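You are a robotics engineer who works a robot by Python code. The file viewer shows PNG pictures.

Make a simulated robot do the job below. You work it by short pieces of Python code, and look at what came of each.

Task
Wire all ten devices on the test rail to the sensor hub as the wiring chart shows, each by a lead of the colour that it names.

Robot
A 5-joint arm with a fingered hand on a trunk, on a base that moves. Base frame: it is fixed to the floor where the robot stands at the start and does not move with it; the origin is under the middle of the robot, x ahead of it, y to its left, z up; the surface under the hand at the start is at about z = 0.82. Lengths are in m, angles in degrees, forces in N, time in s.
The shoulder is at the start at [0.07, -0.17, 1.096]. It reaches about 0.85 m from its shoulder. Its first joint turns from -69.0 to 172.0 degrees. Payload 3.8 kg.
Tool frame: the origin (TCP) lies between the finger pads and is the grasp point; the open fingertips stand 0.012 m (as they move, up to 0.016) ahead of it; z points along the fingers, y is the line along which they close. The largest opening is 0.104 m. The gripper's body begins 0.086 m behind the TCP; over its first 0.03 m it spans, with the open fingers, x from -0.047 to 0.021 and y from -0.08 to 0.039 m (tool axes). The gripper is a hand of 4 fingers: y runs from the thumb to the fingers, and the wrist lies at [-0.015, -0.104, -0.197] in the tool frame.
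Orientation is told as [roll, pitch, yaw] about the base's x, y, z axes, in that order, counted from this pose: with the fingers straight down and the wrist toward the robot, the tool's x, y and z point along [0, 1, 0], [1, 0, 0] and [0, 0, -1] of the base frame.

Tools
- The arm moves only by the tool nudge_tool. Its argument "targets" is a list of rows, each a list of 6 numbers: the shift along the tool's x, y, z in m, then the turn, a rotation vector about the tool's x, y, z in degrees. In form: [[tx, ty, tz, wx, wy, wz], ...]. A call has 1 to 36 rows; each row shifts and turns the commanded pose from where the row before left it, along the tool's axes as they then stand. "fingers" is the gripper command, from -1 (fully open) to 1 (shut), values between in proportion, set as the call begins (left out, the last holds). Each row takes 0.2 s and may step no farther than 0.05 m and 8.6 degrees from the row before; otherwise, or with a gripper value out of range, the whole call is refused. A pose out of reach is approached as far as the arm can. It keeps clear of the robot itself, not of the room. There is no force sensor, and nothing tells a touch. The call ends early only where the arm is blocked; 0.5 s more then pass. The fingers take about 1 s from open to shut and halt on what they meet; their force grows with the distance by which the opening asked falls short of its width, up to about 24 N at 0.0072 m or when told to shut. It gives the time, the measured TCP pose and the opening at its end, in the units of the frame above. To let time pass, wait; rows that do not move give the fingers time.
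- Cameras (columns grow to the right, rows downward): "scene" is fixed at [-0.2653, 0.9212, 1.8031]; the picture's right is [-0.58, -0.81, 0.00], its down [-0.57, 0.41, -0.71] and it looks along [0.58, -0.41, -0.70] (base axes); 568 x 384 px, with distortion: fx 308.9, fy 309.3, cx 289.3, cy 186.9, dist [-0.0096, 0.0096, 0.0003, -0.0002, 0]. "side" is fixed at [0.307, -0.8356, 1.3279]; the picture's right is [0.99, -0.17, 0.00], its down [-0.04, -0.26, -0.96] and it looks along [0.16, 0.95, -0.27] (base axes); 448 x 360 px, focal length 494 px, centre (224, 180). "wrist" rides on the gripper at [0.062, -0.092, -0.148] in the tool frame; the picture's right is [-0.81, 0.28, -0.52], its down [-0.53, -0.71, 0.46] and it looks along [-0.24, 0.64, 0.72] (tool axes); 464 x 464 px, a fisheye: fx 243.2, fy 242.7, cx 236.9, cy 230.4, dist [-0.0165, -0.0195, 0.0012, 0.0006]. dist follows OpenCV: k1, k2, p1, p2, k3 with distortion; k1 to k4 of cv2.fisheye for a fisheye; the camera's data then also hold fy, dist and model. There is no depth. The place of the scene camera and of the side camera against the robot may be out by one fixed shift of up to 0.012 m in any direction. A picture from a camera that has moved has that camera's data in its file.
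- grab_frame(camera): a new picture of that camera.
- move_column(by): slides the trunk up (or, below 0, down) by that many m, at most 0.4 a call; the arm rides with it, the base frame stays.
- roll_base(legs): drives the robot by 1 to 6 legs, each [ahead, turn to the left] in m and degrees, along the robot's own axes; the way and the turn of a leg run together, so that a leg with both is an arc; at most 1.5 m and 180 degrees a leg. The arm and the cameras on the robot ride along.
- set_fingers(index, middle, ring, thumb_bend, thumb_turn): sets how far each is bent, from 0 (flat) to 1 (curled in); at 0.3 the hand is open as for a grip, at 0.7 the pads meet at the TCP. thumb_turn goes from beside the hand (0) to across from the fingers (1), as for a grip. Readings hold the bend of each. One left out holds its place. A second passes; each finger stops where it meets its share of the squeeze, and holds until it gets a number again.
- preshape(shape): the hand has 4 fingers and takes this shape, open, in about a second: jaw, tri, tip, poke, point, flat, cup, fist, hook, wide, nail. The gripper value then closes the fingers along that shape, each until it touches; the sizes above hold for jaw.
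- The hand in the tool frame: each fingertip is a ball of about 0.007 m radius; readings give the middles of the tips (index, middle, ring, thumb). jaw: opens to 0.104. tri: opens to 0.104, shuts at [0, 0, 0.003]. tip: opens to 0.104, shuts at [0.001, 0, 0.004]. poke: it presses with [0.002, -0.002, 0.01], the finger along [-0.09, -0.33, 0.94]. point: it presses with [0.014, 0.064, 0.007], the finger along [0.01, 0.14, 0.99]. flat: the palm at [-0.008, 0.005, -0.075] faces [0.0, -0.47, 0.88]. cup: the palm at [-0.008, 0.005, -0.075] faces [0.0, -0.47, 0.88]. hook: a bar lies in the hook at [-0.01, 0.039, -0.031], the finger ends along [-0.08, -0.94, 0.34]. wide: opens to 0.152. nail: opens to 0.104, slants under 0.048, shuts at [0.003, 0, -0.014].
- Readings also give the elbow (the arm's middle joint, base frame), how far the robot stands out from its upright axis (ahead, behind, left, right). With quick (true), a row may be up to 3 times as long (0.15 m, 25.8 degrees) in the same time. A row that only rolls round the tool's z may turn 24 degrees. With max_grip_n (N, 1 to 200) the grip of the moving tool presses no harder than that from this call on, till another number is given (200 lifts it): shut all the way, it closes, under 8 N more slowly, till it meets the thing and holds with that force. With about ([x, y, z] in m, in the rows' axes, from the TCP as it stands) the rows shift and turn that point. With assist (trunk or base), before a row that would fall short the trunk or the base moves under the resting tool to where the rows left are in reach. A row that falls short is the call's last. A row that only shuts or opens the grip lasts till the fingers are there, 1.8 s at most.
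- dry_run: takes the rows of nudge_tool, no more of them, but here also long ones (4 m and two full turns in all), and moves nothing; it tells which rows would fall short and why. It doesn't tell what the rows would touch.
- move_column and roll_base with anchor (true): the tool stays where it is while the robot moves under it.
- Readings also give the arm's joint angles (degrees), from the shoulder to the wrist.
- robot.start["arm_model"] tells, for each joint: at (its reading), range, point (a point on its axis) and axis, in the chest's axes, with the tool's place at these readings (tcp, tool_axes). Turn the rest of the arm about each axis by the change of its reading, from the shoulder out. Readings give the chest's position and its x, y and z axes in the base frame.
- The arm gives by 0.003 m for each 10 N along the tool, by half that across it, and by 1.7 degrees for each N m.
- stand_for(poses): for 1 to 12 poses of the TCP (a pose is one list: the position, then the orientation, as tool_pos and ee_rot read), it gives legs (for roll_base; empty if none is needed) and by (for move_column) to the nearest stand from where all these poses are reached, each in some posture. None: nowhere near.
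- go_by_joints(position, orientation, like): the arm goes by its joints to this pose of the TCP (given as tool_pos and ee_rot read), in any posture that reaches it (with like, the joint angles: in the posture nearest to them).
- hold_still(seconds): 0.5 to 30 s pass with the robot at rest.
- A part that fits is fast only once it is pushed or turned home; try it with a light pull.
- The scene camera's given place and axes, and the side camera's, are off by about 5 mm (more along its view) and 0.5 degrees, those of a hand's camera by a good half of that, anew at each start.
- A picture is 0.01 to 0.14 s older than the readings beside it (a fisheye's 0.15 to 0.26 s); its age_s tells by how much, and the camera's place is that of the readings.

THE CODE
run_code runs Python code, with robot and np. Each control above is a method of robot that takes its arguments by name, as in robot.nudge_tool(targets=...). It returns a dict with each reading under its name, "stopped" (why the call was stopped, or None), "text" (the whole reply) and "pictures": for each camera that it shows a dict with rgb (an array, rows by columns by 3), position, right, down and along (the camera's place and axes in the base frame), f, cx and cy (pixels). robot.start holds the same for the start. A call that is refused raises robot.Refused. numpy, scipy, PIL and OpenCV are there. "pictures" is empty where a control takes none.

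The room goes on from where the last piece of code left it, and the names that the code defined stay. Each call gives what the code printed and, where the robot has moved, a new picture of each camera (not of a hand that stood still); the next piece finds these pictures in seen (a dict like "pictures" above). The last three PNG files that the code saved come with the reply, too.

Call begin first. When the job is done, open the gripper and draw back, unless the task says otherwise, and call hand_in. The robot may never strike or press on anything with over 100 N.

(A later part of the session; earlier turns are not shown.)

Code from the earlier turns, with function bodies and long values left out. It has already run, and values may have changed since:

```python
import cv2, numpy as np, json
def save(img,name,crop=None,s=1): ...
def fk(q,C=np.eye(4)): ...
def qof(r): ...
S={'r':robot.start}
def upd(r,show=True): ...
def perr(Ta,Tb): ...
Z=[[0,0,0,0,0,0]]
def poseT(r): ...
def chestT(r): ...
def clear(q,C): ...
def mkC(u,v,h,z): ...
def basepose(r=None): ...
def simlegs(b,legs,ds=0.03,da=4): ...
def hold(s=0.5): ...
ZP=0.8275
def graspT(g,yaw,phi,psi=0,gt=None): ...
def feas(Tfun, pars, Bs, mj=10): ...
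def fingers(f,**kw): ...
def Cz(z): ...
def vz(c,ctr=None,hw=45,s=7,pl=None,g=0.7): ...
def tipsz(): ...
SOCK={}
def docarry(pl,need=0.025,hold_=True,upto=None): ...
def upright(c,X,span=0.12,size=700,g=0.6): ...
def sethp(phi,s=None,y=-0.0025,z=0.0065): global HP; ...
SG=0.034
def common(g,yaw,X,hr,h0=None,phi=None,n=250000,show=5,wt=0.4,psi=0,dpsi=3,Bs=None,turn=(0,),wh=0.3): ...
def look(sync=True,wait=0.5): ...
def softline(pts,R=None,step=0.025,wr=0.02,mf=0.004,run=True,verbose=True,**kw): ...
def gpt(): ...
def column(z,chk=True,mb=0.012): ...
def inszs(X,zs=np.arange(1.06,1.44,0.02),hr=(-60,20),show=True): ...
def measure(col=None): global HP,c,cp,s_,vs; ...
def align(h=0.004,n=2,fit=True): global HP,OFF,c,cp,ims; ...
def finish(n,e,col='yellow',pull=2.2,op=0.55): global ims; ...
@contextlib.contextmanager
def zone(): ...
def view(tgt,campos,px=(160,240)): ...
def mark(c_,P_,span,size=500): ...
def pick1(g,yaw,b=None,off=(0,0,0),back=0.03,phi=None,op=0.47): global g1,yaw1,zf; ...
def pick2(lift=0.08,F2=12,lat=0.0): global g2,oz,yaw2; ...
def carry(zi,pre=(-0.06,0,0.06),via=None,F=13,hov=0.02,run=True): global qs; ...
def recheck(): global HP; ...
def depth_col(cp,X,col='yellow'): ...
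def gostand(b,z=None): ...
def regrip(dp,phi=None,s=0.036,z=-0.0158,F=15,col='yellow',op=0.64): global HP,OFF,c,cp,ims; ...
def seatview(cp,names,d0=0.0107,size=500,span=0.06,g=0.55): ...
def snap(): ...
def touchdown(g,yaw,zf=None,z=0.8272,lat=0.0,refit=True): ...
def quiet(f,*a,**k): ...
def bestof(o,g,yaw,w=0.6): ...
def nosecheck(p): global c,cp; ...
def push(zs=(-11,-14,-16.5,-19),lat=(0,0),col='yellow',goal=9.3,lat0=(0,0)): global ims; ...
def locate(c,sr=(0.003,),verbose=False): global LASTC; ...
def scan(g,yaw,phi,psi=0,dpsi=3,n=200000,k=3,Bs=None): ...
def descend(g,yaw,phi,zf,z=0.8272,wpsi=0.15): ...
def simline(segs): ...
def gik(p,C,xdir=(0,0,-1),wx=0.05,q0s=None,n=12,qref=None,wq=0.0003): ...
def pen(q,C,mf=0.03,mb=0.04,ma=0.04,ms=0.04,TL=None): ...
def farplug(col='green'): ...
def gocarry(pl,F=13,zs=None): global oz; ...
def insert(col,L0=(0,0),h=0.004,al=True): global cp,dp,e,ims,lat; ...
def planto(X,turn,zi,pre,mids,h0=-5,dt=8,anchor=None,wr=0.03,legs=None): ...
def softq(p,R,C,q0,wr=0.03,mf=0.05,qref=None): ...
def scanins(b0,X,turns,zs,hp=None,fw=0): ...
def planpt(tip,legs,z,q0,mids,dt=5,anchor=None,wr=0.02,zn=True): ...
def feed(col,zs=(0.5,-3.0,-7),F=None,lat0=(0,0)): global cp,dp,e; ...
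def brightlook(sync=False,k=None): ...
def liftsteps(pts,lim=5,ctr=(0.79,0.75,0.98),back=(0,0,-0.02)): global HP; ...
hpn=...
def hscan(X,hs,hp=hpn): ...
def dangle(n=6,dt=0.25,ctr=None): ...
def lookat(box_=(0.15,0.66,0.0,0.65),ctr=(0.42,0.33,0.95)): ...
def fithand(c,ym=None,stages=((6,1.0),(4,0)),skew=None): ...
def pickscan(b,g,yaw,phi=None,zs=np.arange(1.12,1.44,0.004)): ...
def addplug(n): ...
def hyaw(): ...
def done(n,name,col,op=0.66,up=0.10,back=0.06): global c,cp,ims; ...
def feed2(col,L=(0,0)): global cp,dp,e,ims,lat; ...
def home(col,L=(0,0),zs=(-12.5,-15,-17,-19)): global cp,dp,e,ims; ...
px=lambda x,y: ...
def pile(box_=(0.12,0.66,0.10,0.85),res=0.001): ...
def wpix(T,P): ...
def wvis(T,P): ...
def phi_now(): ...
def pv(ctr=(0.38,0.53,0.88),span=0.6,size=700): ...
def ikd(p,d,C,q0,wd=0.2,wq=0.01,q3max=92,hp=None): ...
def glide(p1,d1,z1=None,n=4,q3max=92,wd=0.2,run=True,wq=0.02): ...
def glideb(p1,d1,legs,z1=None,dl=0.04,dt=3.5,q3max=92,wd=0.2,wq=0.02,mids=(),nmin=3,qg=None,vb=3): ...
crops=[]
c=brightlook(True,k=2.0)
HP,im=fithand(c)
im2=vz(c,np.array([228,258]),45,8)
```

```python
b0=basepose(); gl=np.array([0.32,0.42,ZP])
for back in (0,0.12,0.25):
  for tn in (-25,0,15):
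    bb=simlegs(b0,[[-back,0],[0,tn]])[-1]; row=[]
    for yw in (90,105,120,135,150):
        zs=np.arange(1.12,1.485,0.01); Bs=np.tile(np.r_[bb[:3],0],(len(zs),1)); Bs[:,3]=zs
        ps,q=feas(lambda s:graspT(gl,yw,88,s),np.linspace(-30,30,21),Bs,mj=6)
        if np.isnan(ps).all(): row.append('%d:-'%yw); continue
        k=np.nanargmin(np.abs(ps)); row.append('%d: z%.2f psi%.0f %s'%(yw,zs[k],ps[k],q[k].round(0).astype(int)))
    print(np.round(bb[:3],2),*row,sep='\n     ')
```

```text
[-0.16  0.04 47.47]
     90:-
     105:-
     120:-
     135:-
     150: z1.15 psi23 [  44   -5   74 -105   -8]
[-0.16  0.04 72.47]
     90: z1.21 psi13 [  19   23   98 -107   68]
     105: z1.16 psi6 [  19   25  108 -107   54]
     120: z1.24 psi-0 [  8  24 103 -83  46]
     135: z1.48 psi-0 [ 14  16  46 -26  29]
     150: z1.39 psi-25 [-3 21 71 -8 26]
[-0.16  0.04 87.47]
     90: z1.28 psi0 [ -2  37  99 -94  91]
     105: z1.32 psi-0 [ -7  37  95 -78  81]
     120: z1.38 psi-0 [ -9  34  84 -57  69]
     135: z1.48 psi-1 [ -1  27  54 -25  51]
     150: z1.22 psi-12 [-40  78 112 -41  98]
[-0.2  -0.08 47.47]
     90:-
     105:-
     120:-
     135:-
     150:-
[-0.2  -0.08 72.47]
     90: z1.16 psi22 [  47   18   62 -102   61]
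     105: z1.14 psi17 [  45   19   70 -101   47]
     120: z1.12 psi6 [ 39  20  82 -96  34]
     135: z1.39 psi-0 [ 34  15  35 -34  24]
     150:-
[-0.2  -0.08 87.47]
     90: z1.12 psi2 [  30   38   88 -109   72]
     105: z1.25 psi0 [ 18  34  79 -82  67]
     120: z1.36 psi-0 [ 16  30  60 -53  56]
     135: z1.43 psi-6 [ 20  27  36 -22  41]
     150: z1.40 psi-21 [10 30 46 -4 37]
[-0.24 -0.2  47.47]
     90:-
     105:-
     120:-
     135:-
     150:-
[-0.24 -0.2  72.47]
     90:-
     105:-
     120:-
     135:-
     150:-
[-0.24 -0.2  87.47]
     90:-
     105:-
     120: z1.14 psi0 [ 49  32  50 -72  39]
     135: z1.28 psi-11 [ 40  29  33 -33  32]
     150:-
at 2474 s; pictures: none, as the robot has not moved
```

```python
hpn66=hpn; hpn=HP
pl=glideb((0.25,0.44,1.49),(0,0.1,1),[[-0.12,0],[0,13]],wd=0.08,dl=0.03,dt=3,vb=2)
def simglide(segs,C0,q0,**kw):
    sv={k:(v.copy() if hasattr(v,'copy') else v) for k,v in S.items()}
    try:
        S['C']=C0.copy(); S['q']=q0.copy(); S['Tc']=fk(q0,C0)
        for p,d,z in segs:
            pl_=glide(p,d,z,run=False,**kw); S['q']=pl_[-1][0]; S['C']=Cz(pl_[-1][1]); S['Tc']=fk(S['q'],S['C'])
    finally: S.update(sv)
LAY=[((0.25,0.39,1.41),(0,0,1),1.484),((0.25,0.31,1.35),(0,0,1),1.484),((0.26,0.21,1.24),(0,0,1),1.484),((0.30,0.15,1.14),(0,0.3,1),1.484),((0.35,0.19,1.05),(0,0.7,0.7),1.45),((0.35,0.30,0.95),(-0.2,0.9,0.4),1.40),((0.33,0.40,0.86),(-0.35,0.93,0.05),1.33)]
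simglide(LAY,mkC(*pl['b1']),pl['q1'],n=2,wd=0.06)
```

```text
0 [-0.03  0.  ] z 1.48 [ 23.  42. 116. -43. 143.] [0.35 0.52 1.49] [0.34 0.49 1.49] d [ 0.2 -0.2  1. ] zh [-0.1  0.9  0.3] clr 0.196
2 [-0.03  0.  ] z 1.48 [ 31.  31. 111. -49. 127.] [0.33 0.5  1.49] [0.32 0.48 1.49] d [ 0.1 -0.1  1. ] zh [-0.1  1.   0.2] clr 0.169
4 [0.  2.6] z 1.48 [ 35.  28. 108. -52. 119.] [0.31 0.46 1.49] [0.29 0.49 1.49] d [ 0.1 -0.1  1. ] zh [-0.1  1.   0.1] clr 0.165
6 [0.  2.6] z 1.48 [ 29.  40. 118. -62. 126.] [0.29 0.45 1.49] [0.27 0.47 1.49] d [0.1 0.  1. ] zh [-0.1  1.   0. ] clr 0.185
8 [0.  2.6] z 1.48 [ 21.  54. 127. -72. 136.] [0.27 0.43 1.49] [0.24 0.45 1.49] d [0.  0.1 1. ] zh [-0.1  1.  -0.1] clr 0.220
end [-0.2   -0.076 85.469  1.483] [ 19.  59. 129. -75. 139.] worst 0.163 maxdq 9 box [0.24 0.43 1.49] [0.35 0.52 1.49] bf 0.052
z 1.48 [ -1.  81. 133. -71. 168.] [0.25  0.416 1.45 ] [0.03 0.16 0.99] clr 0.261
z 1.48 [ -7.  83. 136. -79. 168.] [0.252 0.393 1.409] [0.02 0.28 0.96] clr 0.245
z 1.48 [ -6.  73. 140. -92. 168.] [0.257 0.359 1.378] [0.21 0.26 0.94] clr 0.222
z 1.48 [-20.  85. 140. -95. 168.] [0.27  0.335 1.34 ] [0.03 0.49 0.87] clr 0.219
z 1.48 [-32.  87. 140. -96. 168.] [0.272 0.298 1.274] [0.01 0.67 0.74] clr 0.206
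z 1.48 [-44.  87. 140. -99. 168.] [0.274 0.241 1.209] [0.03 0.81 0.58] clr 0.188
z 1.48 [-52.  87. 136. -96. 168.] [0.289 0.204 1.163] [0.04 0.89 0.46] clr 0.190
z 1.48 [-60.  87. 134. -96. 168.] [0.301 0.155 1.131] [0.05 0.94 0.33] clr 0.192
z 1.47 [-55.  82. 126. -85. 168.] [0.326 0.173 1.09 ] [0.13 0.9  0.41] clr 0.210
z 1.45 [-50.  77. 117. -74. 168.] [0.35 0.19 1.05] [0.21 0.85 0.48] clr 0.221
z 1.42 [-39.  68. 107. -53. 145.] [0.35  0.245 1.   ] [-0.    0.88  0.48] clr 0.172
z 1.40 [-21.  52.  96. -48. 113.] [0.35 0.3  0.95] [-0.19  0.88  0.43] clr 0.121
z 1.36 [ -6.  42.  90. -56.  88.] [0.34  0.35  0.905] [-0.28  0.92  0.27] clr 0.075
z 1.33 [ 10.  34.  78. -63.  65.] [0.33 0.4  0.86] [-0.35  0.93  0.08] clr 0.033
at 2474 s; pictures: none, as the robot has not moved
```

```python
pl=glideb((0.25,0.445,1.485),(0,0.1,1),[[-0.20,0],[0,15.5]],wd=0.08,dl=0.03,dt=3,vb=3)
assert docarry(pl,0.03); robot.hold_still(seconds=5); im,ctr=dangle(5,0.3); save(im,'a.png'); print(gpt())
```

```text
0 [-0.03  0.  ] z 1.48 [ 23.  42. 116. -42. 144.] [0.35 0.52 1.49] [0.35 0.49 1.49] d [ 0.2 -0.2  1. ] zh [-0.1  0.9  0.3] clr 0.196
3 [-0.03  0.  ] z 1.48 [ 35.  27. 105. -46. 123.] [0.33 0.51 1.49] [0.32 0.48 1.49] d [ 0.2 -0.1  1. ] zh [-0.1  1.   0.2] clr 0.165
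6 [-0.03  0.  ] z 1.48 [ 44.  19.  90. -42. 110.] [0.31 0.49 1.49] [0.3  0.46 1.49] d [ 0.1 -0.1  1. ] zh [-0.1  1.   0.1] clr 0.164
9 [0.   2.58] z 1.48 [ 40.  30.  98. -50. 114.] [0.29 0.45 1.49] [0.26 0.47 1.49] d [0.1 0.  1. ] zh [-0.1  1.   0. ] clr 0.176
12 [0.   2.58] z 1.48 [ 30.  46. 109. -61. 125.] [0.27 0.44 1.49] [0.24 0.46 1.49] d [0.  0.1 1. ] zh [-0.1  1.  -0.1] clr 0.207
end [-0.224 -0.152 87.969  1.483] [ 28.  50. 111. -62. 128.] worst 0.163 maxdq 8 box [0.24 0.44 1.49] [0.35 0.52 1.49] bf 0.048
t 2510.7 stop None tcp [0.2428 0.468  1.4823] open 0.0096 q [ 27.8  49.9 111.2 -62.3 128.3] chest [-0.2243 -0.1498  1.4833] hd 88.70
[0.2409 0.4558 1.4846]
at 2517 s; pictures: scene, wrist, side, a.png
```

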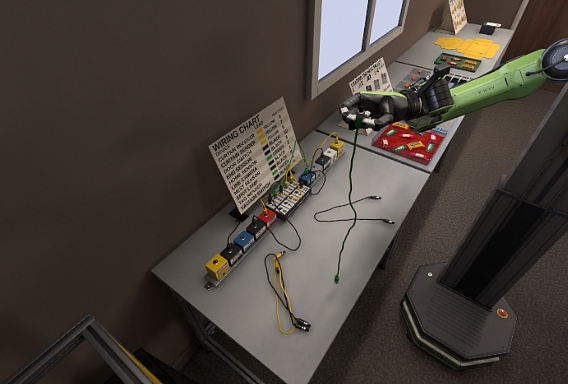

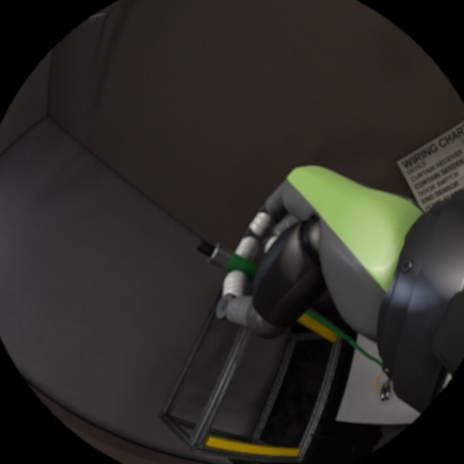

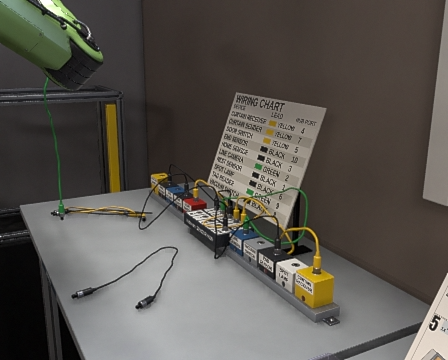

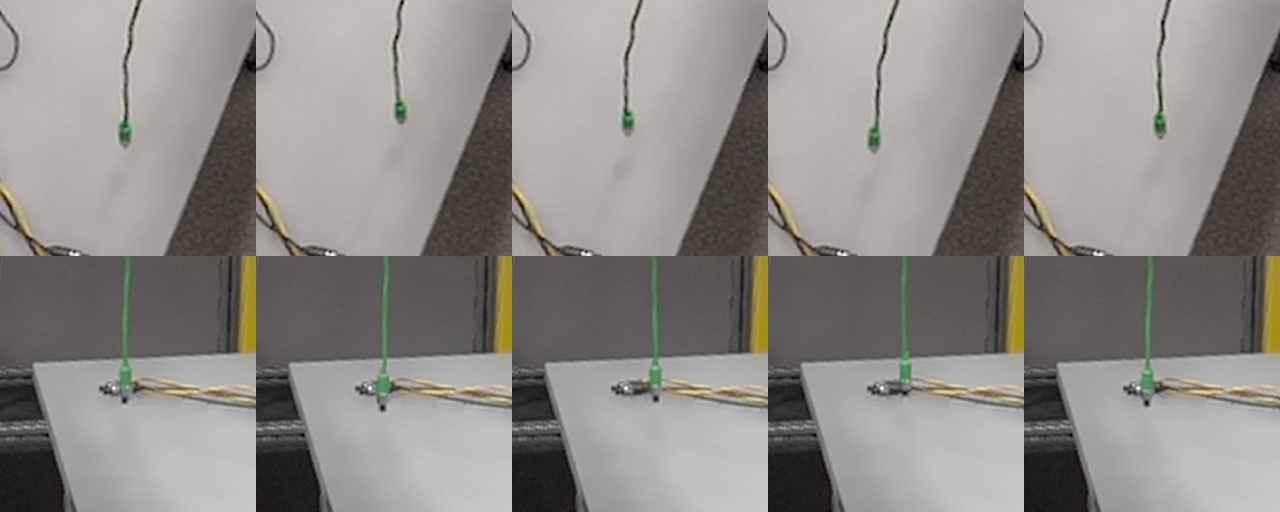

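```python
column(1.484-0.040,False); hold(1.0); crops=[pv((0.27,0.38,0.88),0.45,450)]
pl=glideb((0.25,0.34,1.375),(0,0.1,1),[[-0.10,0]],z1=1.40,wd=0.06,dl=0.025,mids=[(0.245,0.40,1.425)]); assert docarry(pl,0.03); hold(0.5); crops.append(pv((0.27,0.38,0.88),0.45,450)); save(np.vstack(crops),'a.png')
```

```text
0 [-0.02  0.  ] z 1.43 [ 27.  50. 111. -62. 129.] [0.24 0.45 1.45] [0.24 0.43 1.43] d [-0.   0.1  1. ] zh [-0.1  1.  -0.1] clr 0.225
3 [-0.02  0.  ] z 1.40 [ 21.  55. 112. -59. 136.] [0.25 0.37 1.39] [0.25 0.34 1.38] d [0.  0.1 1. ] zh [-0.1  1.  -0.1] clr 0.234
end [-0.228 -0.25  88.695  1.4  ] [ 20.  56. 112. -58. 138.] worst 0.225 maxdq 3 box [0.24 0.34 1.38] [0.25 0.45 1.45] bf 0.038
t 2535.1 stop None tcp [0.2516 0.3527 1.3715] open 0.0083 q [ 19.8  56.4 112.1 -58.1 137.3] chest [-0.2261 -0.2513  1.3996] hd 88.70
at 2536 s; pictures: scene, wrist, side, a.png
```

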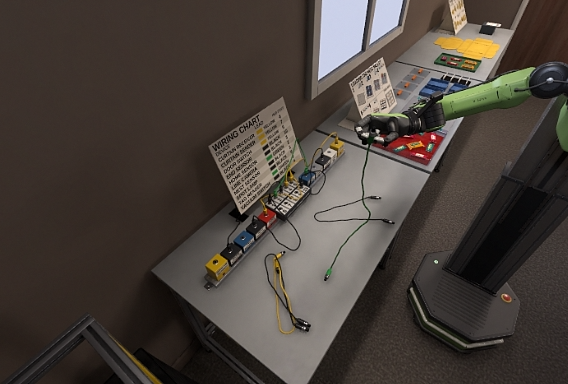

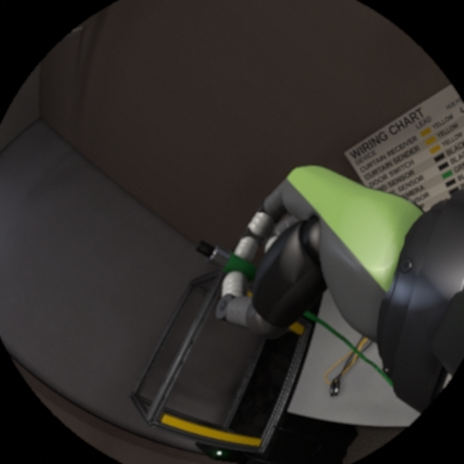

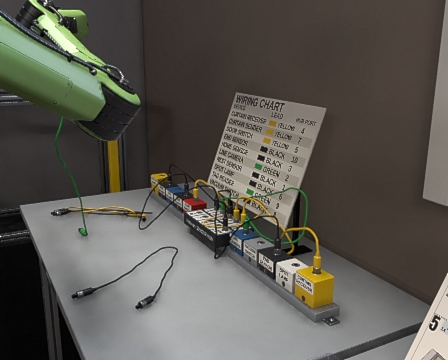

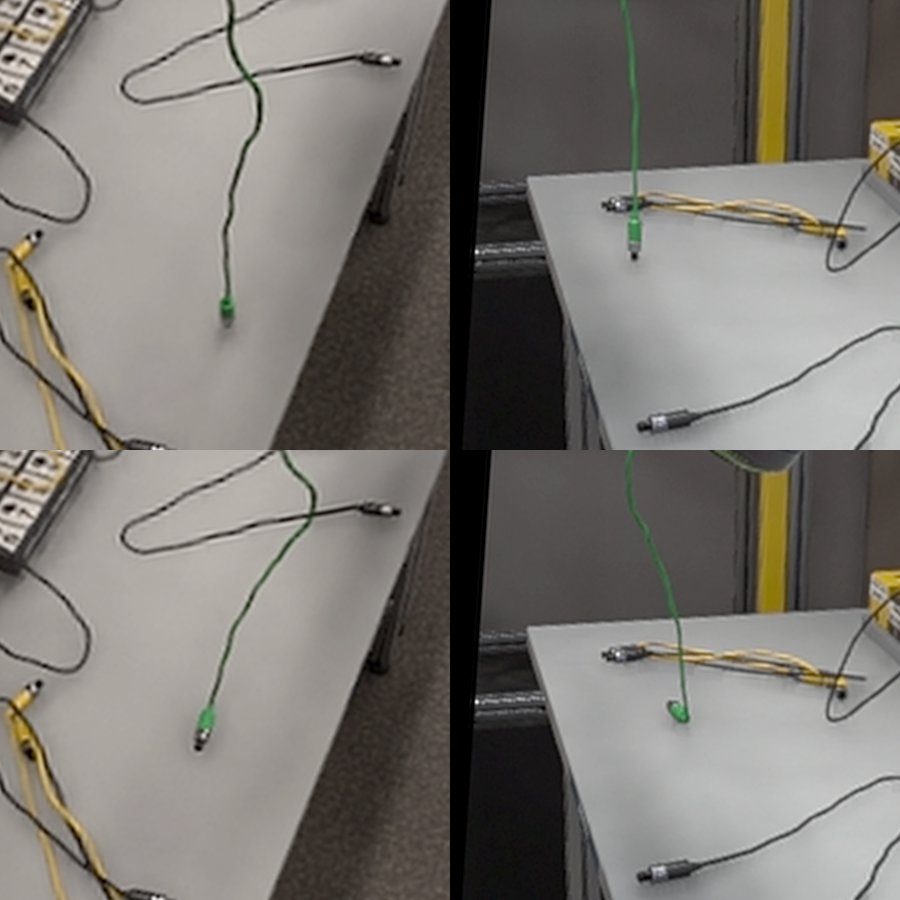

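```python
pl=glideb((0.275,0.15,1.22),(0,0.1,1),[[-0.14,0]],z1=1.33,wd=0.06,dl=0.025); assert docarry(pl,0.03); hold(0.5); crops=[pv((0.3,0.27,0.9),0.6,500)]
glide((0.32,0.10,1.13),(0,0.3,1),1.30,n=3,wd=0.06); glide((0.365,0.15,1.05),(0,0.6,0.8),1.28,n=3,wd=0.06); crops.append(pv((0.3,0.27,0.9),0.6,500)); save(np.vstack(crops),'a.png')
```

```text
0 [-0.02  0.  ] z 1.39 [ 17.  58. 112. -57. 140.] [0.25 0.33 1.37] [0.25 0.31 1.36] d [0.  0.1 1. ] zh [-0.1  1.  -0.1] clr 0.240
3 [-0.02  0.  ] z 1.35 [  3.  71. 114. -54. 157.] [0.27 0.24 1.29] [0.26 0.22 1.28] d [0.  0.2 1. ] zh [-0.1  1.  -0.1] clr 0.221
5 [-0.02  0.  ] z 1.33 [ -3.  75. 115. -57. 164.] [0.27 0.18 1.24] [0.27 0.15 1.23] d [0.1 0.2 1. ] zh [-0.1  1.  -0.2] clr 0.189
end [-0.229 -0.391 88.702  1.33 ] [ -4.  75. 116. -58. 165.] worst 0.189 maxdq 6 box [0.25 0.15 1.23] [0.27 0.33 1.37] bf 0.041
t 2554.4 stop None tcp [0.2739 0.1654 1.2136] open 0.0083 q [ -3.7  74.6 115.3 -58.1 164.2] chest [-0.2301 -0.3908  1.3305] hd 88.71
z 1.32 [ -8.  78. 116. -64. 167.] [0.29  0.133 1.19 ] [0.09 0.31 0.95] clr 0.187
z 1.31 [-12.  79. 116. -68. 168.] [0.305 0.117 1.16 ] [0.1  0.36 0.93] clr 0.183
z 1.30 [-14.  79. 116. -72. 168.] [0.32 0.1  1.13] [0.11 0.41 0.9 ] clr 0.178
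z 1.29 [-12.  76. 109. -62. 160.] [0.335 0.118 1.103] [0.06 0.46 0.89] clr 0.172
z 1.29 [ -4.  66. 102. -58. 144.] [0.35  0.134 1.077] [0.02 0.51 0.86] clr 0.173
z 1.28 [  4.  59.  95. -57. 129.] [0.365 0.15  1.05 ] [-0.01  0.58  0.81] clr 0.166
at 2568 s; pictures: scene, wrist, side, a.png
```

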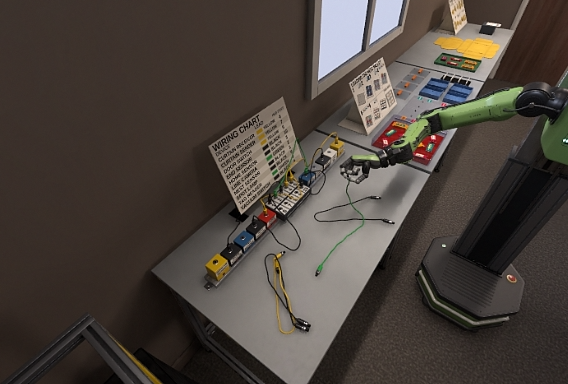

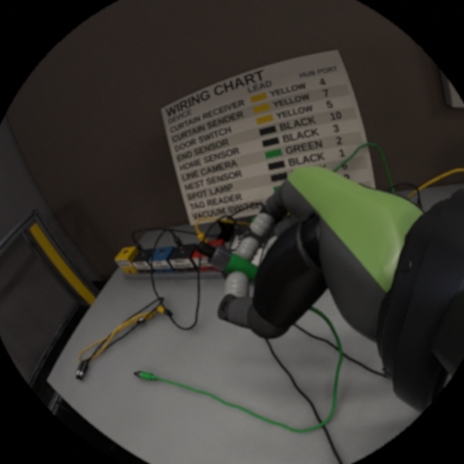

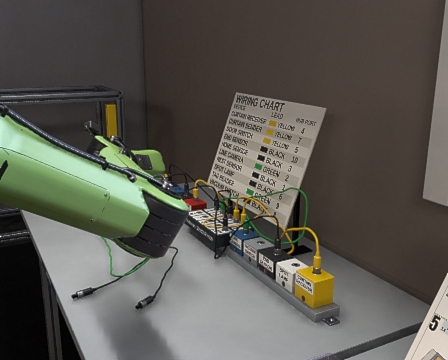

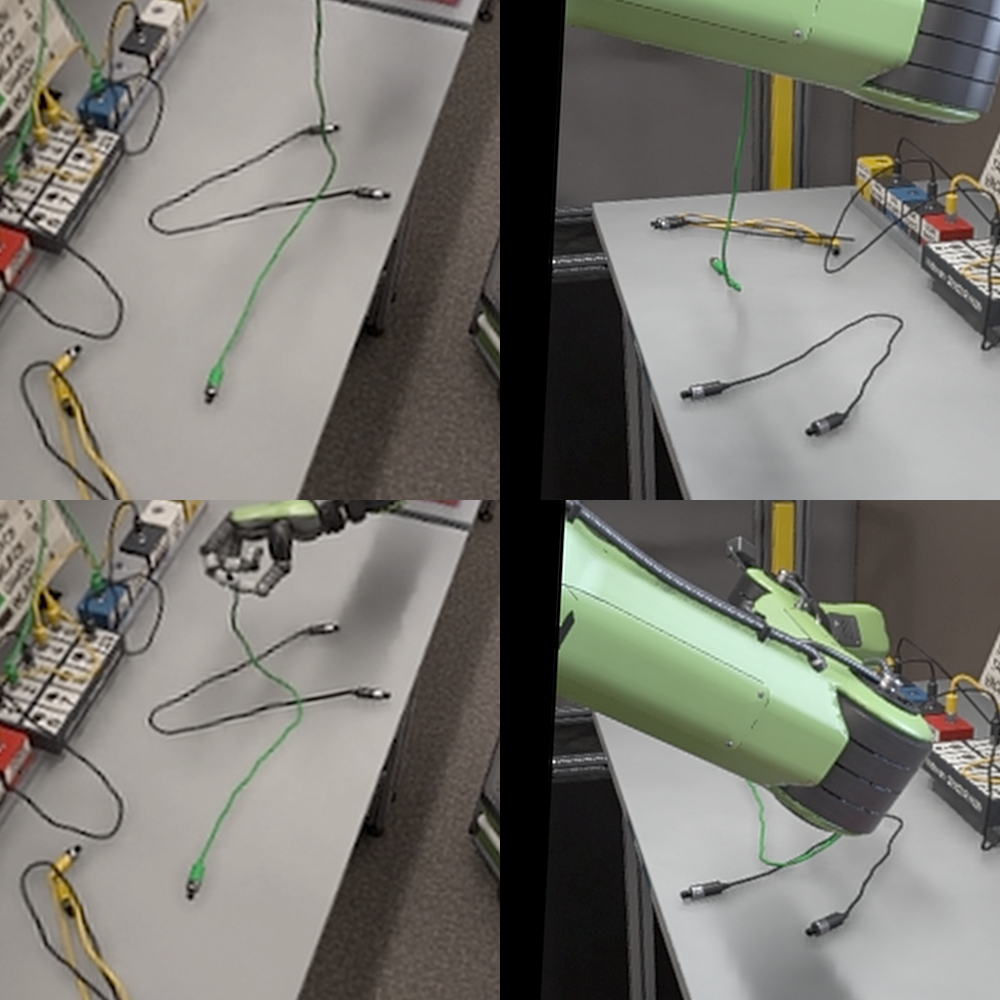

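```python
gl=np.array([0.37,0.335,ZP]); bb=simlegs(basepose(),[[0.25,0]])[-1]
for yw in (95,105,115): pickscan(bb,gl,yw,phi=88)
pl=glideb((0.37,0.325,0.872),(-0.26,0.96,0.1),[[0.25,0]],z1=1.28,wd=0.1,dl=0.03,mids=[(0.375,0.25,0.95)])
```

```text
[-0.22 -0.14 88.71] z 1.300 psi -0.1 [ 21.  37.  58. -69.  74.] jm 27
[-0.22 -0.14 88.71] z 1.356 psi 0.0 [ 22.  35.  46. -52.  65.] jm 18
[-0.22 -0.14 88.71] z 1.396 psi -1.4 [ 26.  33.  30. -34.  56.] jm 7
0 [0.03 0.  ] z 1.28 [  4.  58.  95. -58. 127.] [0.37 0.15 1.04] [0.37 0.17 1.04] d [-0.   0.6  0.8] zh [ 0.1  0.8 -0.6] clr 0.163
3 [0.03 0.  ] z 1.28 [  2.  55.  92. -61. 112.] [0.37 0.21 0.98] [0.37 0.23 0.98] d [-0.1  0.8  0.6] zh [ 0.2  0.6 -0.8] clr 0.147
6 [0.03 0.  ] z 1.28 [  2.  51.  88. -64.  93.] [0.37 0.26 0.92] [0.37 0.29 0.92] d [-0.2  0.9  0.3] zh [ 0.2  0.4 -0.9] clr 0.087
8 [0.03 0.  ] z 1.28 [  4.  47.  84. -65.  82.] [0.37 0.3  0.88] [0.37 0.33 0.88] d [-0.3  1.   0.1] zh [ 0.2  0.2 -1. ] clr 0.048
end [-0.224 -0.141 88.708  1.28 ] [  4.  46.  83. -66.  79.] worst 0.048 maxdq 6 box [0.37 0.15 0.88] [0.37 0.33 1.04] bf 0.051
at 2568 s; pictures: none, as the robot has not moved
```

```python
pl=glideb((0.37,0.33,0.868),(-0.22,0.97,0.03),[[0.25,0]],z1=1.385,wd=0.15,dl=0.03,mids=[(0.375,0.25,0.95)],vb=4)
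assert docarry(pl,0.025); c=brightlook(True); HP,im=fithand(c); hpn=HP; save(im,'b.png'); save(pile((0.12,0.66,-0.05,0.75)),'a.png')
print((S['Tc'][:3,:3]@HP['d']).round(2),S['Tc'][:3,1].round(2))
```

```text
0 [0.03 0.  ] z 1.29 [  4.  58.  94. -57. 127.] [0.37 0.15 1.03] [0.37 0.17 1.05] d [-0.   0.6  0.8] zh [ 0.1  0.8 -0.6] clr 0.160
4 [0.03 0.  ] z 1.34 [  5.  48.  82. -56. 101.] [0.37 0.23 0.95] [0.37 0.25 0.97] d [-0.1  0.9  0.5] zh [ 0.1  0.5 -0.8] clr 0.121
8 [0.03 0.  ] z 1.39 [ 14.  38.  59. -54.  72.] [0.37 0.31 0.87] [0.37 0.33 0.88] d [-0.2  1.   0.1] zh [ 0.   0.1 -1. ] clr 0.045
end [-0.224 -0.141 88.708  1.385] [ 17.  36.  54. -53.  69.] worst 0.045 maxdq 8 box [0.37 0.15 0.87] [0.37 0.33 1.05] bf 0.051
pose error [-0.5 -5.3  3.5  0.5 -0.1 -0.2] q cmd [  4.6  48.1  82.2 -55.9 100.6] q is [  3.8  48.6  82.7 -56.  101.5]
Traceback (most recent call last):
  File "code378", line 2, in <module>
    assert docarry(pl,0.025); c=brightlook(True); HP,im=fithand(c); hpn=HP; save(im,'b.png'); save(pile((0.12,0.66,-0.05,0.75)),'a.png')
           ~~~~~~~^^^^^^^^^^
  File "code36", line 40, in docarry
    qn,l,z=pl['plan'].pop(0); r=goq(qn,ds=0.03,da=6)
                                ~~~^^^^^^^^^^^^^^^^^
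  File "code31", line 19, in goq
    r=runq(qsteps(S['q'],np.array(q1,float),ds,da),**kw)
  File "code62", line 24, in runq
    raise Abort('pose error')
Abort: pose error
at 2581 s; pictures: scene, wrist, side
```

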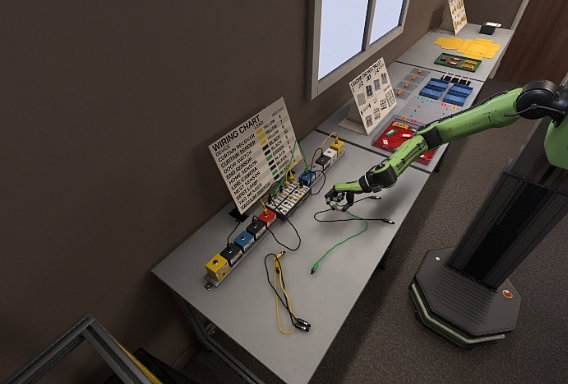

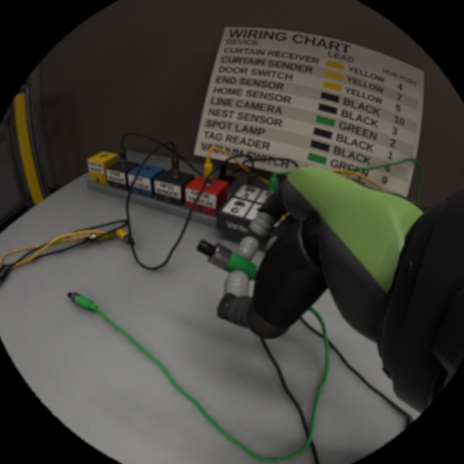

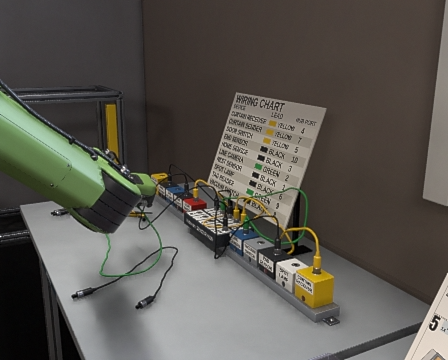

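```python
r=robot.hold_still(seconds=0.5); print(r['text'][:600]); print(perr(S['Tc'],poseT(r)).round(1), perr(S['C'],chestT(r)).round(1), perr(fk(qof(r),chestT(r)),poseT(r)).round(1))
```

```text
time: 2581.1
tool_pos: [0.2832, 0.339, 0.9406]
ee_rot: [30.6, -11.1, 24.1]
opening: 0.0093
shape: nail
bend: [0.74, 1.0, 1.0, 0.5, 1.0]
fingertips: [[0.0037, 0.011, -0.0129], [-0.0085, -0.002, -0.0579], [-0.0253, -0.0052, -0.0652], [0.003, -0.0141, -0.0148]]
joint angles: [3.9, 48.6, 0.0, 82.6, 0.0, -55.9, 101.5]
elbow: [0.243, -0.0977, 1.1039]
trunk travel left (down, up): [-0.779, 0.161]
robot x, y, heading: [-0.1309, -0.3394, 107.4]
stands out: [0.531, 0.272, 0.309, 0.643]
chest position: [-0.1261, -0.3369, 1.325]
chest axes: [[-0.2986, 0.9544, 0.0], [-0.9544, -0.2986, 0.0003], [0.0003, 0.0
[ 0.2  0.3  0.4  0.   0.  -0. ] [ 0.  0.  0.  0. -0.  0.] [-0.4  0.3  1.3  0.  -0.  -0. ]
at 2581 s; pictures: scene, wrist, side
```

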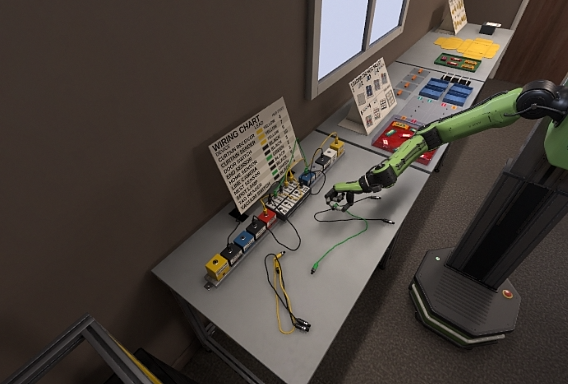

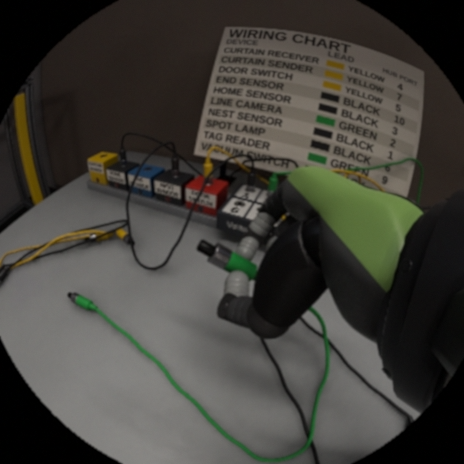

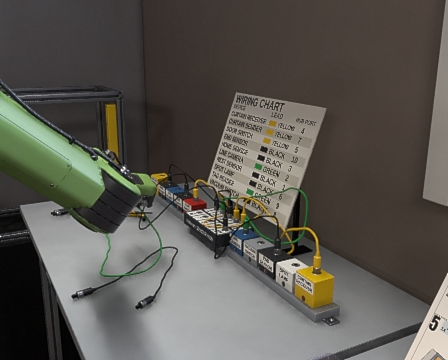

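```python
rem=-0.141-basepose()[1]; print(rem)
pl=glideb((0.37,0.33,0.868),(-0.22,0.97,0.03),[[rem,0]],z1=1.385,wd=0.15,dl=0.04,vb=4)
assert docarry(pl,0.025); c=brightlook(True); HP,im=fithand(c); hpn=HP; save(im,'b.png'); save(pile((0.12,0.66,-0.05,0.75)),'a.png')
print((S['Tc'][:3,:3]@HP['d']).round(2),S['Tc'][:3,1].round(2))
```

```text
0.1378445719865228
0 [0.03 0.  ] z 1.34 [  5.  47.  81. -56.  98.] [0.37 0.22 0.94] [0.37 0.26 0.95] d [-0.1  0.9  0.4] zh [ 0.1  0.5 -0.9] clr 0.103
3 [0.03 0.  ] z 1.39 [ 14.  38.  59. -54.  73.] [0.37 0.3  0.87] [0.37 0.33 0.89] d [-0.2  1.   0.1] zh [ 0.   0.1 -1. ] clr 0.043
end [-0.224 -0.141 88.713  1.385] [ 17.  36.  53. -53.  69.] worst 0.043 maxdq 9 box [0.37 0.22 0.87] [0.37 0.33 0.95] bf 0.051
t 2595.0 stop None tcp [0.3743 0.3273 0.8517] open 0.0088 q [ 16.9  36.4  53.1 -52.9  68.9] chest [-0.2241 -0.1413  1.3841] hd 88.66
hand fit tip [ 0.0353  0.0003 -0.009 ] phi 82.3 skew 3.0 pinch at s=0.0347 y=-0.0016 z=-0.0136 rms 5.9 tips z -0.0129 -0.0148 sep 0.0251
[-0.21  0.97 -0.06] [0.96 0.27 0.04]
at 2596 s; pictures: scene, wrist, side, b.png, a.png
```

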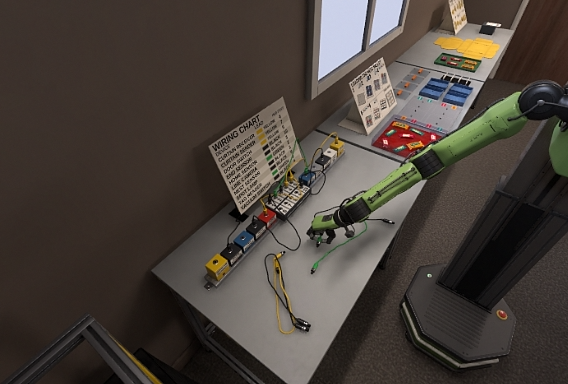

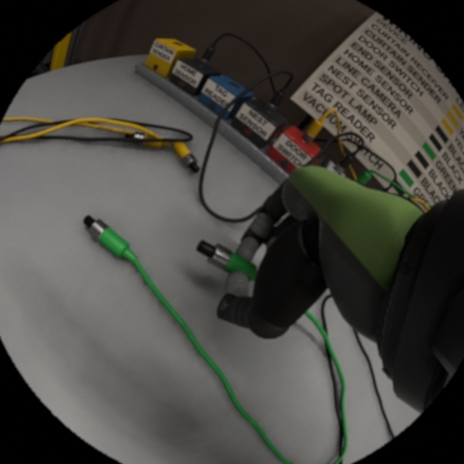

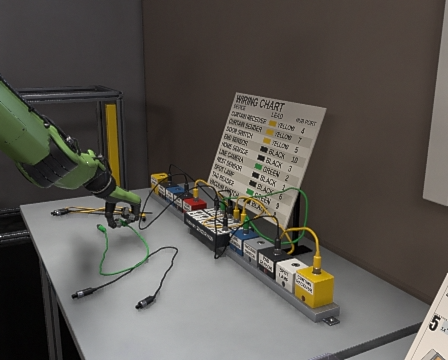

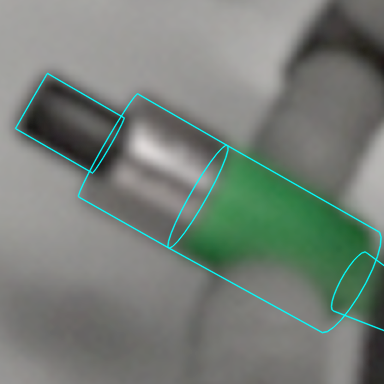

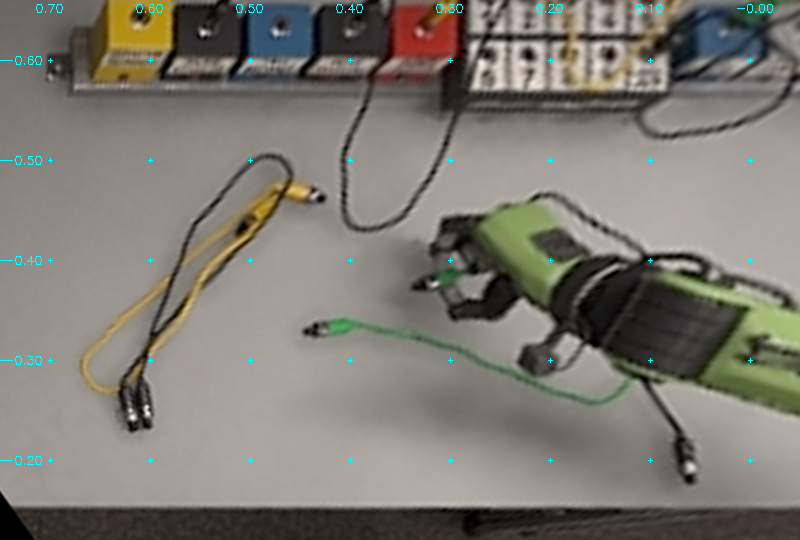

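```python
def setdown(op=0.55,up=0.10,zp=0.8295):
    dz_=zp-gpt()[2]; cl=clear(S['q'],Cz(S['C'][2,3]+dz_)); print('dz %.3f'%dz_,cl['f'],cl['b'])
    dz_=dz_+max(0,0.0003-cl['f'][0]); column(S['C'][2,3]+dz_+0.006,False); robot.nudge_tool(targets=Z,fingers=1.0,max_grip_n=5)
    d=-0.006; r=robot.move_column(by=d); upd(r,False); S['C']=S['C'].copy(); S['C'][2,3]+=d; S['Tc']=S['Tc'].copy(); S['Tc'][2,3]+=d
    hold(); print('tips',tipsz()[[0,3]],'lag',perr(S['Tc'],poseT(S['r']))[:3].round(1)); fingers(op); hold(0.5); column(S['C'][2,3]+up,False)
setdown(); hpn=hpn66; PHI=66; c=look(); save(pile((0.12,0.66,-0.05,0.75)),'a.png')
```

```text
dz -0.037 (np.float64(0.002336735436097976), 'table') (np.float64(0.06399752951461486), 'table')
tips [0.8293 0.8291] lag [-0.1 -0.6 -0.1]
open 0.0234 tips [[0.0036, 0.0183, -0.0138], [-0.0088, -0.005, -0.0468]] [0.0022, -0.0191, -0.0147]
at 2603 s; pictures: scene, wrist, side, a.png
```

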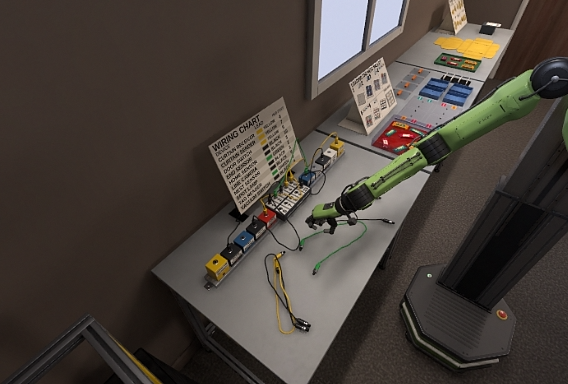

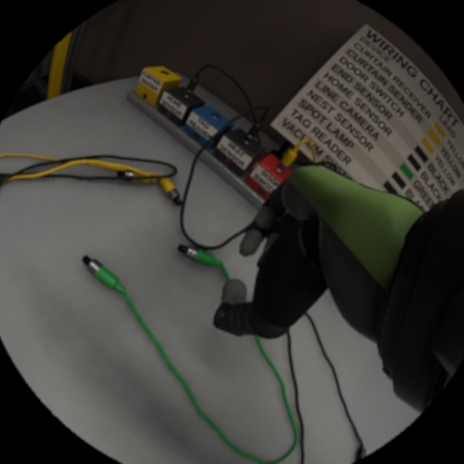

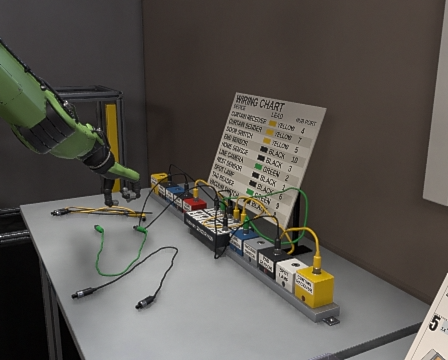

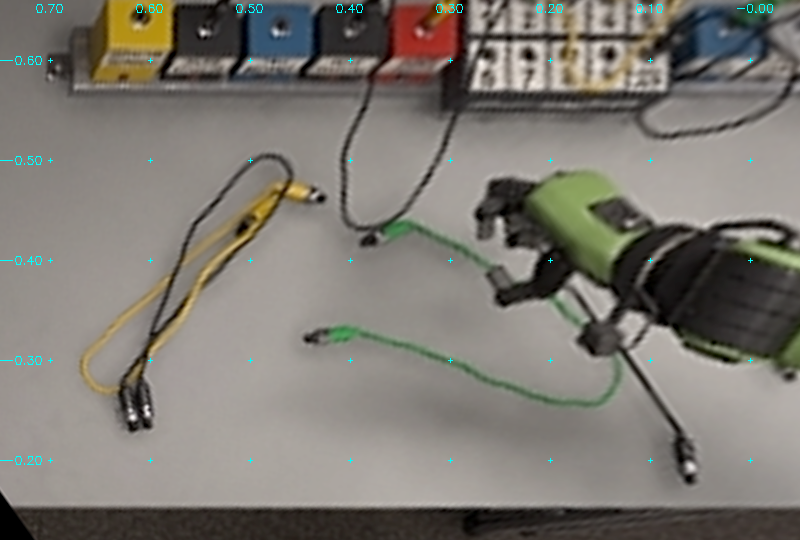

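```python
g=np.array([0.325,0.408,ZP]); yaw=98; X=SOCK[9]; HP=hpn
o=quiet(common,g,yaw,X,(-38,-26),-32,wt=0.25,turn=(0,-10,-20,-30,-40),n=200000,dpsi=2,show=30); b=bestof(o,g,yaw,w=1.0)
```

```text
base [-0.23 -0.2  89.64  1.24] psi -0.2 [ 31.  33.  53. -55.  80.] | turn 0 z 1.08 h -29 dh -3.6 [  5.  74.  71. -61.  11.] s -30.1 sens 2.4
base [-0.23 -0.15 82.8   1.23] psi 0.1 [ 26.  30.  69. -63.  77.] | turn 0 z 1.08 h -28 dh -4.3 [  3.  73.  80. -62.  10.] s -29.8 sens 2.2
base [-0.22 -0.19 88.55  1.22] psi -0.6 [ 29.  33.  61. -60.  80.] | turn 0 z 1.08 h -29 dh -3.7 [  4.  74.  74. -63.  11.] s -30.2 sens 2.8
at 2603 s; pictures: none, as the robot has not moved
```

```python
pickscan(basepose(),g,yaw); scanins(basepose(),X,(0,-8),(1.06,1.09,1.12,1.16))
```

```text
[-0.22 -0.14 88.67  1.45] z 1.304 psi 0.0 [ 19.  33.  60. -51.  86.] jm 28
0 1.06 h -46 dh -1.9 [  5.  75.  74. -79.  14.] f 0.0139 plug10 b 0.037 a 0.092
0 1.09 h -43 dh -3.2 [  0.  75.  74. -75.  19.] f 0.0124 plug10 b 0.037 a 0.107
0 1.12 h -39 dh -5.2 [ -7.  75.  75. -70.  24.] f 0.0108 plug10 b 0.037 a 0.107
0 1.16 h -27 dh -11.6 [-27.  83.  77. -57.  42.] f 0.0050 plug10 b 0.039 a 0.107
-8 1.06 h -28 dh -3.3 [  8.  71.  83. -64.   4.] f 0.0052 plug10 b 0.038 a 0.070
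-8 1.09 h -23 dh -5.8 [  0.  73.  83. -57.  11.] f 0.0028 plug10 b 0.039 a 0.107
at 2603 s; pictures: none, as the robot has not moved
```

```python
cp=view((0.60,0.20,0.875),(0.46,0.19,1.05),px=(130,230))
v=upright(cp,np.array([0.60,0.2,0.89]),0.26,1000,0.6); save(v['rgb'],'a.png')
```

```text
view q [  9.  44.  36. -54. 139.] cost 3.6 cam [0.4365 0.1993 1.0503] px [128. 232.] clr 0.030
pnp n 23 inl 23 med 0.11 corr [-0.15  0.24 -1.75 -0.17  0.04  0.02]
at 2606 s; pictures: scene, wrist, side, a.png
```

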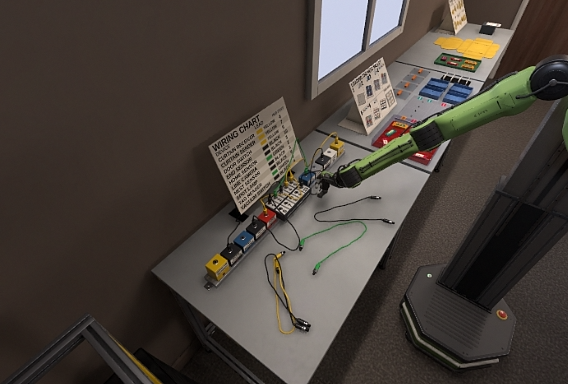

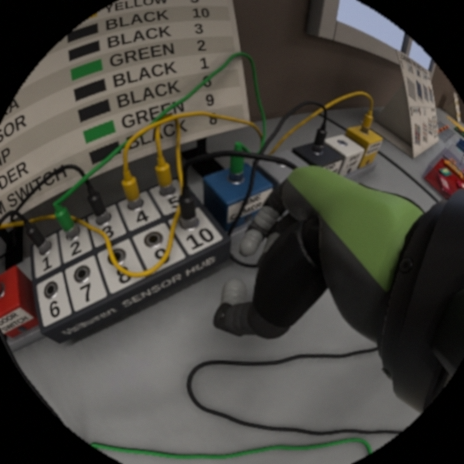

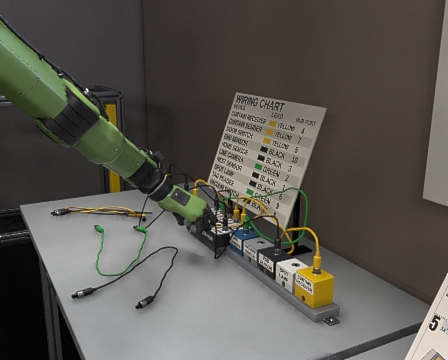

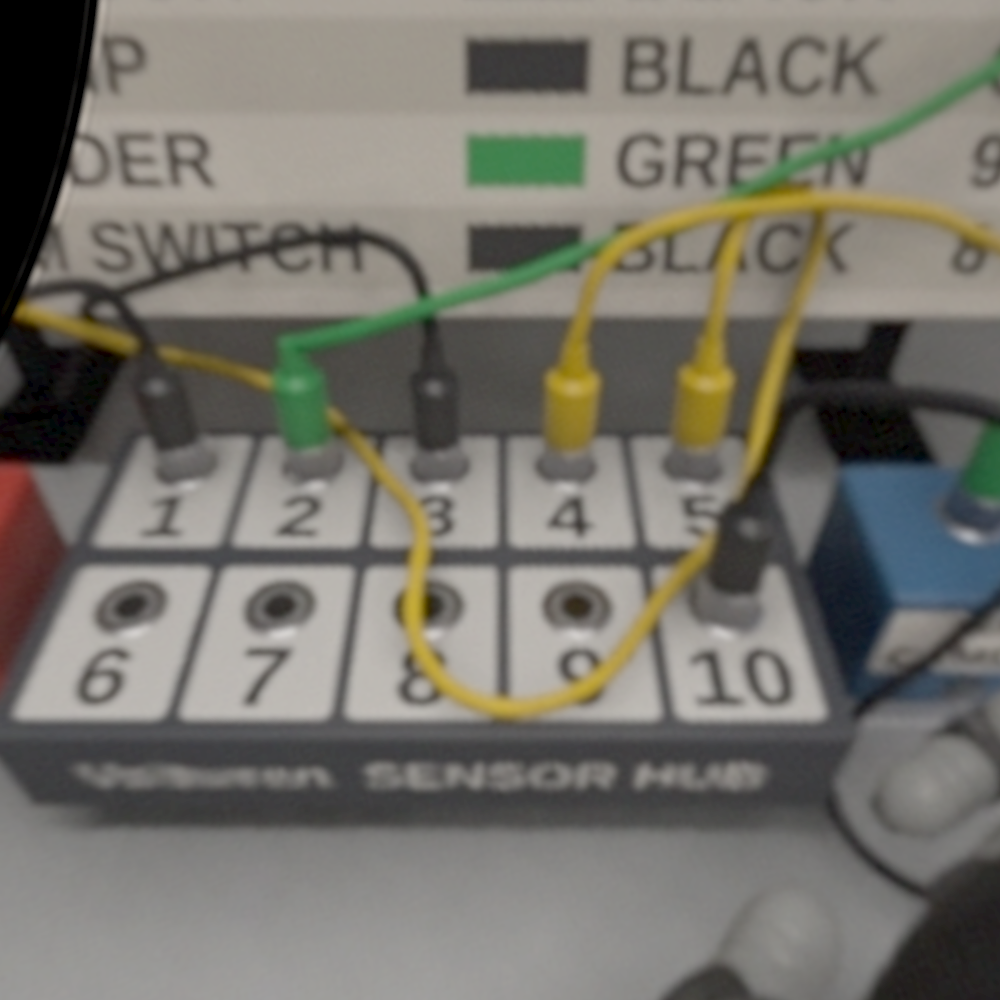

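```python
p=gpt(); print(p); softline([p+[-0.07,0,0.04]],step=0.02)
pick1(g,yaw,None,op=0.45,back=0.03)
```

```text
[0.5013 0.1398 0.9026]
softline end [ -8.  45.  71. -78. 150.] [0.431 0.14  0.943] x [0.66 0.55 0.5 ] z [ 0.41  0.3  -0.86] clear 0.105 self 0.197 f 0.109
open 0.0292 tips [[0.0023, 0.0215, -0.014], [-0.0088, -0.005, -0.0468]] [0.0022, -0.0229, -0.0147]
z 1.304 psi 0.0 [ 19.  33.  60. -51.  86.]
plug [ 0.3284  0.4082 99.622 ] rms 8.2
shift [3.4 0.2 0. ] 1.6 hover q [ 12.  36.  67. -52.  89.] pick q [ 19.  33.  59. -49.  84.] [-1.1  0.  -0. ] {'f': 0.0, 'b': 0.044, 'a': 0.117, 's': 0.164}
at 2613 s; pictures: scene, wrist, side, p.png
```

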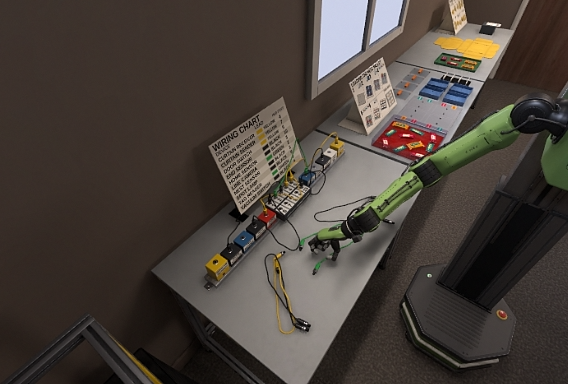

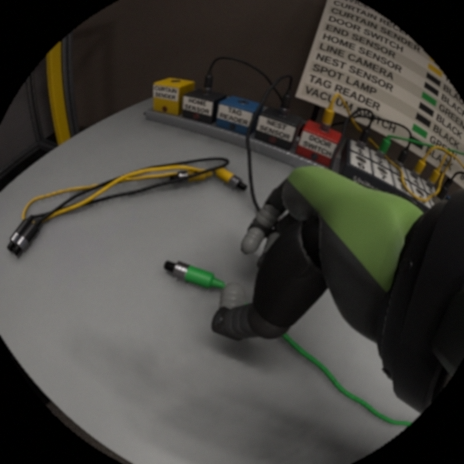

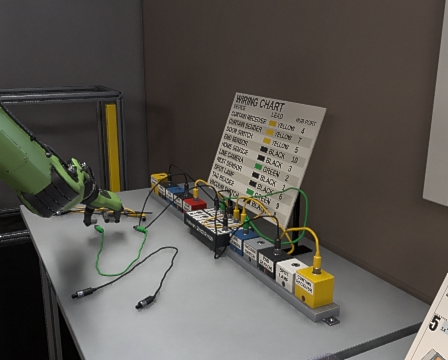

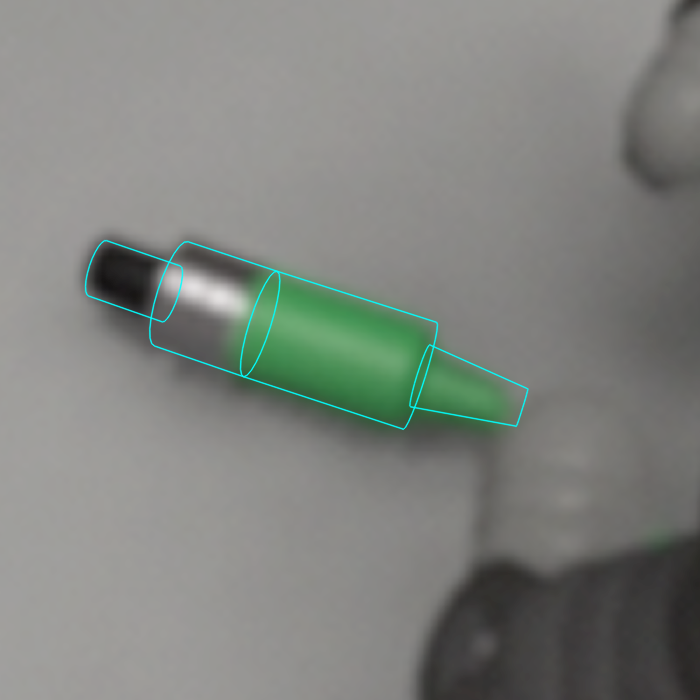

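```python
pick2(0.08)
scanins(basepose(),X,(0,-4,-8),(1.06,1.09,1.12))
```

```text
z 1.324 psi -0.0 [ 21.  32.  53. -44.  83.]
refit [0.8 0.9] 3.6 rms 8.2
e [-0.9  0.  -0.1]
stopped None tips [0.8274 0.8276] lag [-1.3 -0.3  2. ]
open 0.0105 tips [[0.0024, 0.0115, -0.0141], [-0.0088, -0.0039, -0.0488]] [0.0026, -0.0151, -0.0154]
hand fit tip [0.0298 0.001  0.0051] phi 41.6 skew 3.0 pinch at s=0.0434 y=-0.0013 z=-0.0274 rms 11.8 tips z -0.0130 -0.0140 sep 0.0250
opening 0.0089
hand fit tip [0.032  0.0005 0.0043] phi 61.7 skew 3.0 pinch at s=0.0352 y=-0.0013 z=-0.0123 rms 8.5 tips z -0.0130 -0.0140 sep 0.0250
0.0089
-4 1.06 h -58 dh 2.3 [ 43.  62.  56. -85.  -2.] f 0.0058 plug3 b 0.044 a 0.079
-4 1.09 h -59 dh 1.4 [ 40.  61.  55. -83.   2.] f 0.0054 plug3 b 0.044 a 0.098
-4 1.12 h -60 dh 0.5 [ 37.  60.  53. -80.   5.] f 0.0053 plug3 b 0.044 a 0.117
-8 1.06 h -52 dh 1.9 [ 45.  58.  59. -83.  -8.] f 0.0077 plug10 b 0.049 a 0.067
-8 1.09 h -53 dh 1.1 [ 41.  57.  58. -80.  -5.] f 0.0080 plug10 b 0.049 a 0.086
-8 1.12 h -53 dh 0.2 [ 39.  56.  57. -77.  -2.] f 0.0080 plug10 b 0.049 a 0.105
at 2624 s; pictures: scene, wrist, side, a.png
```

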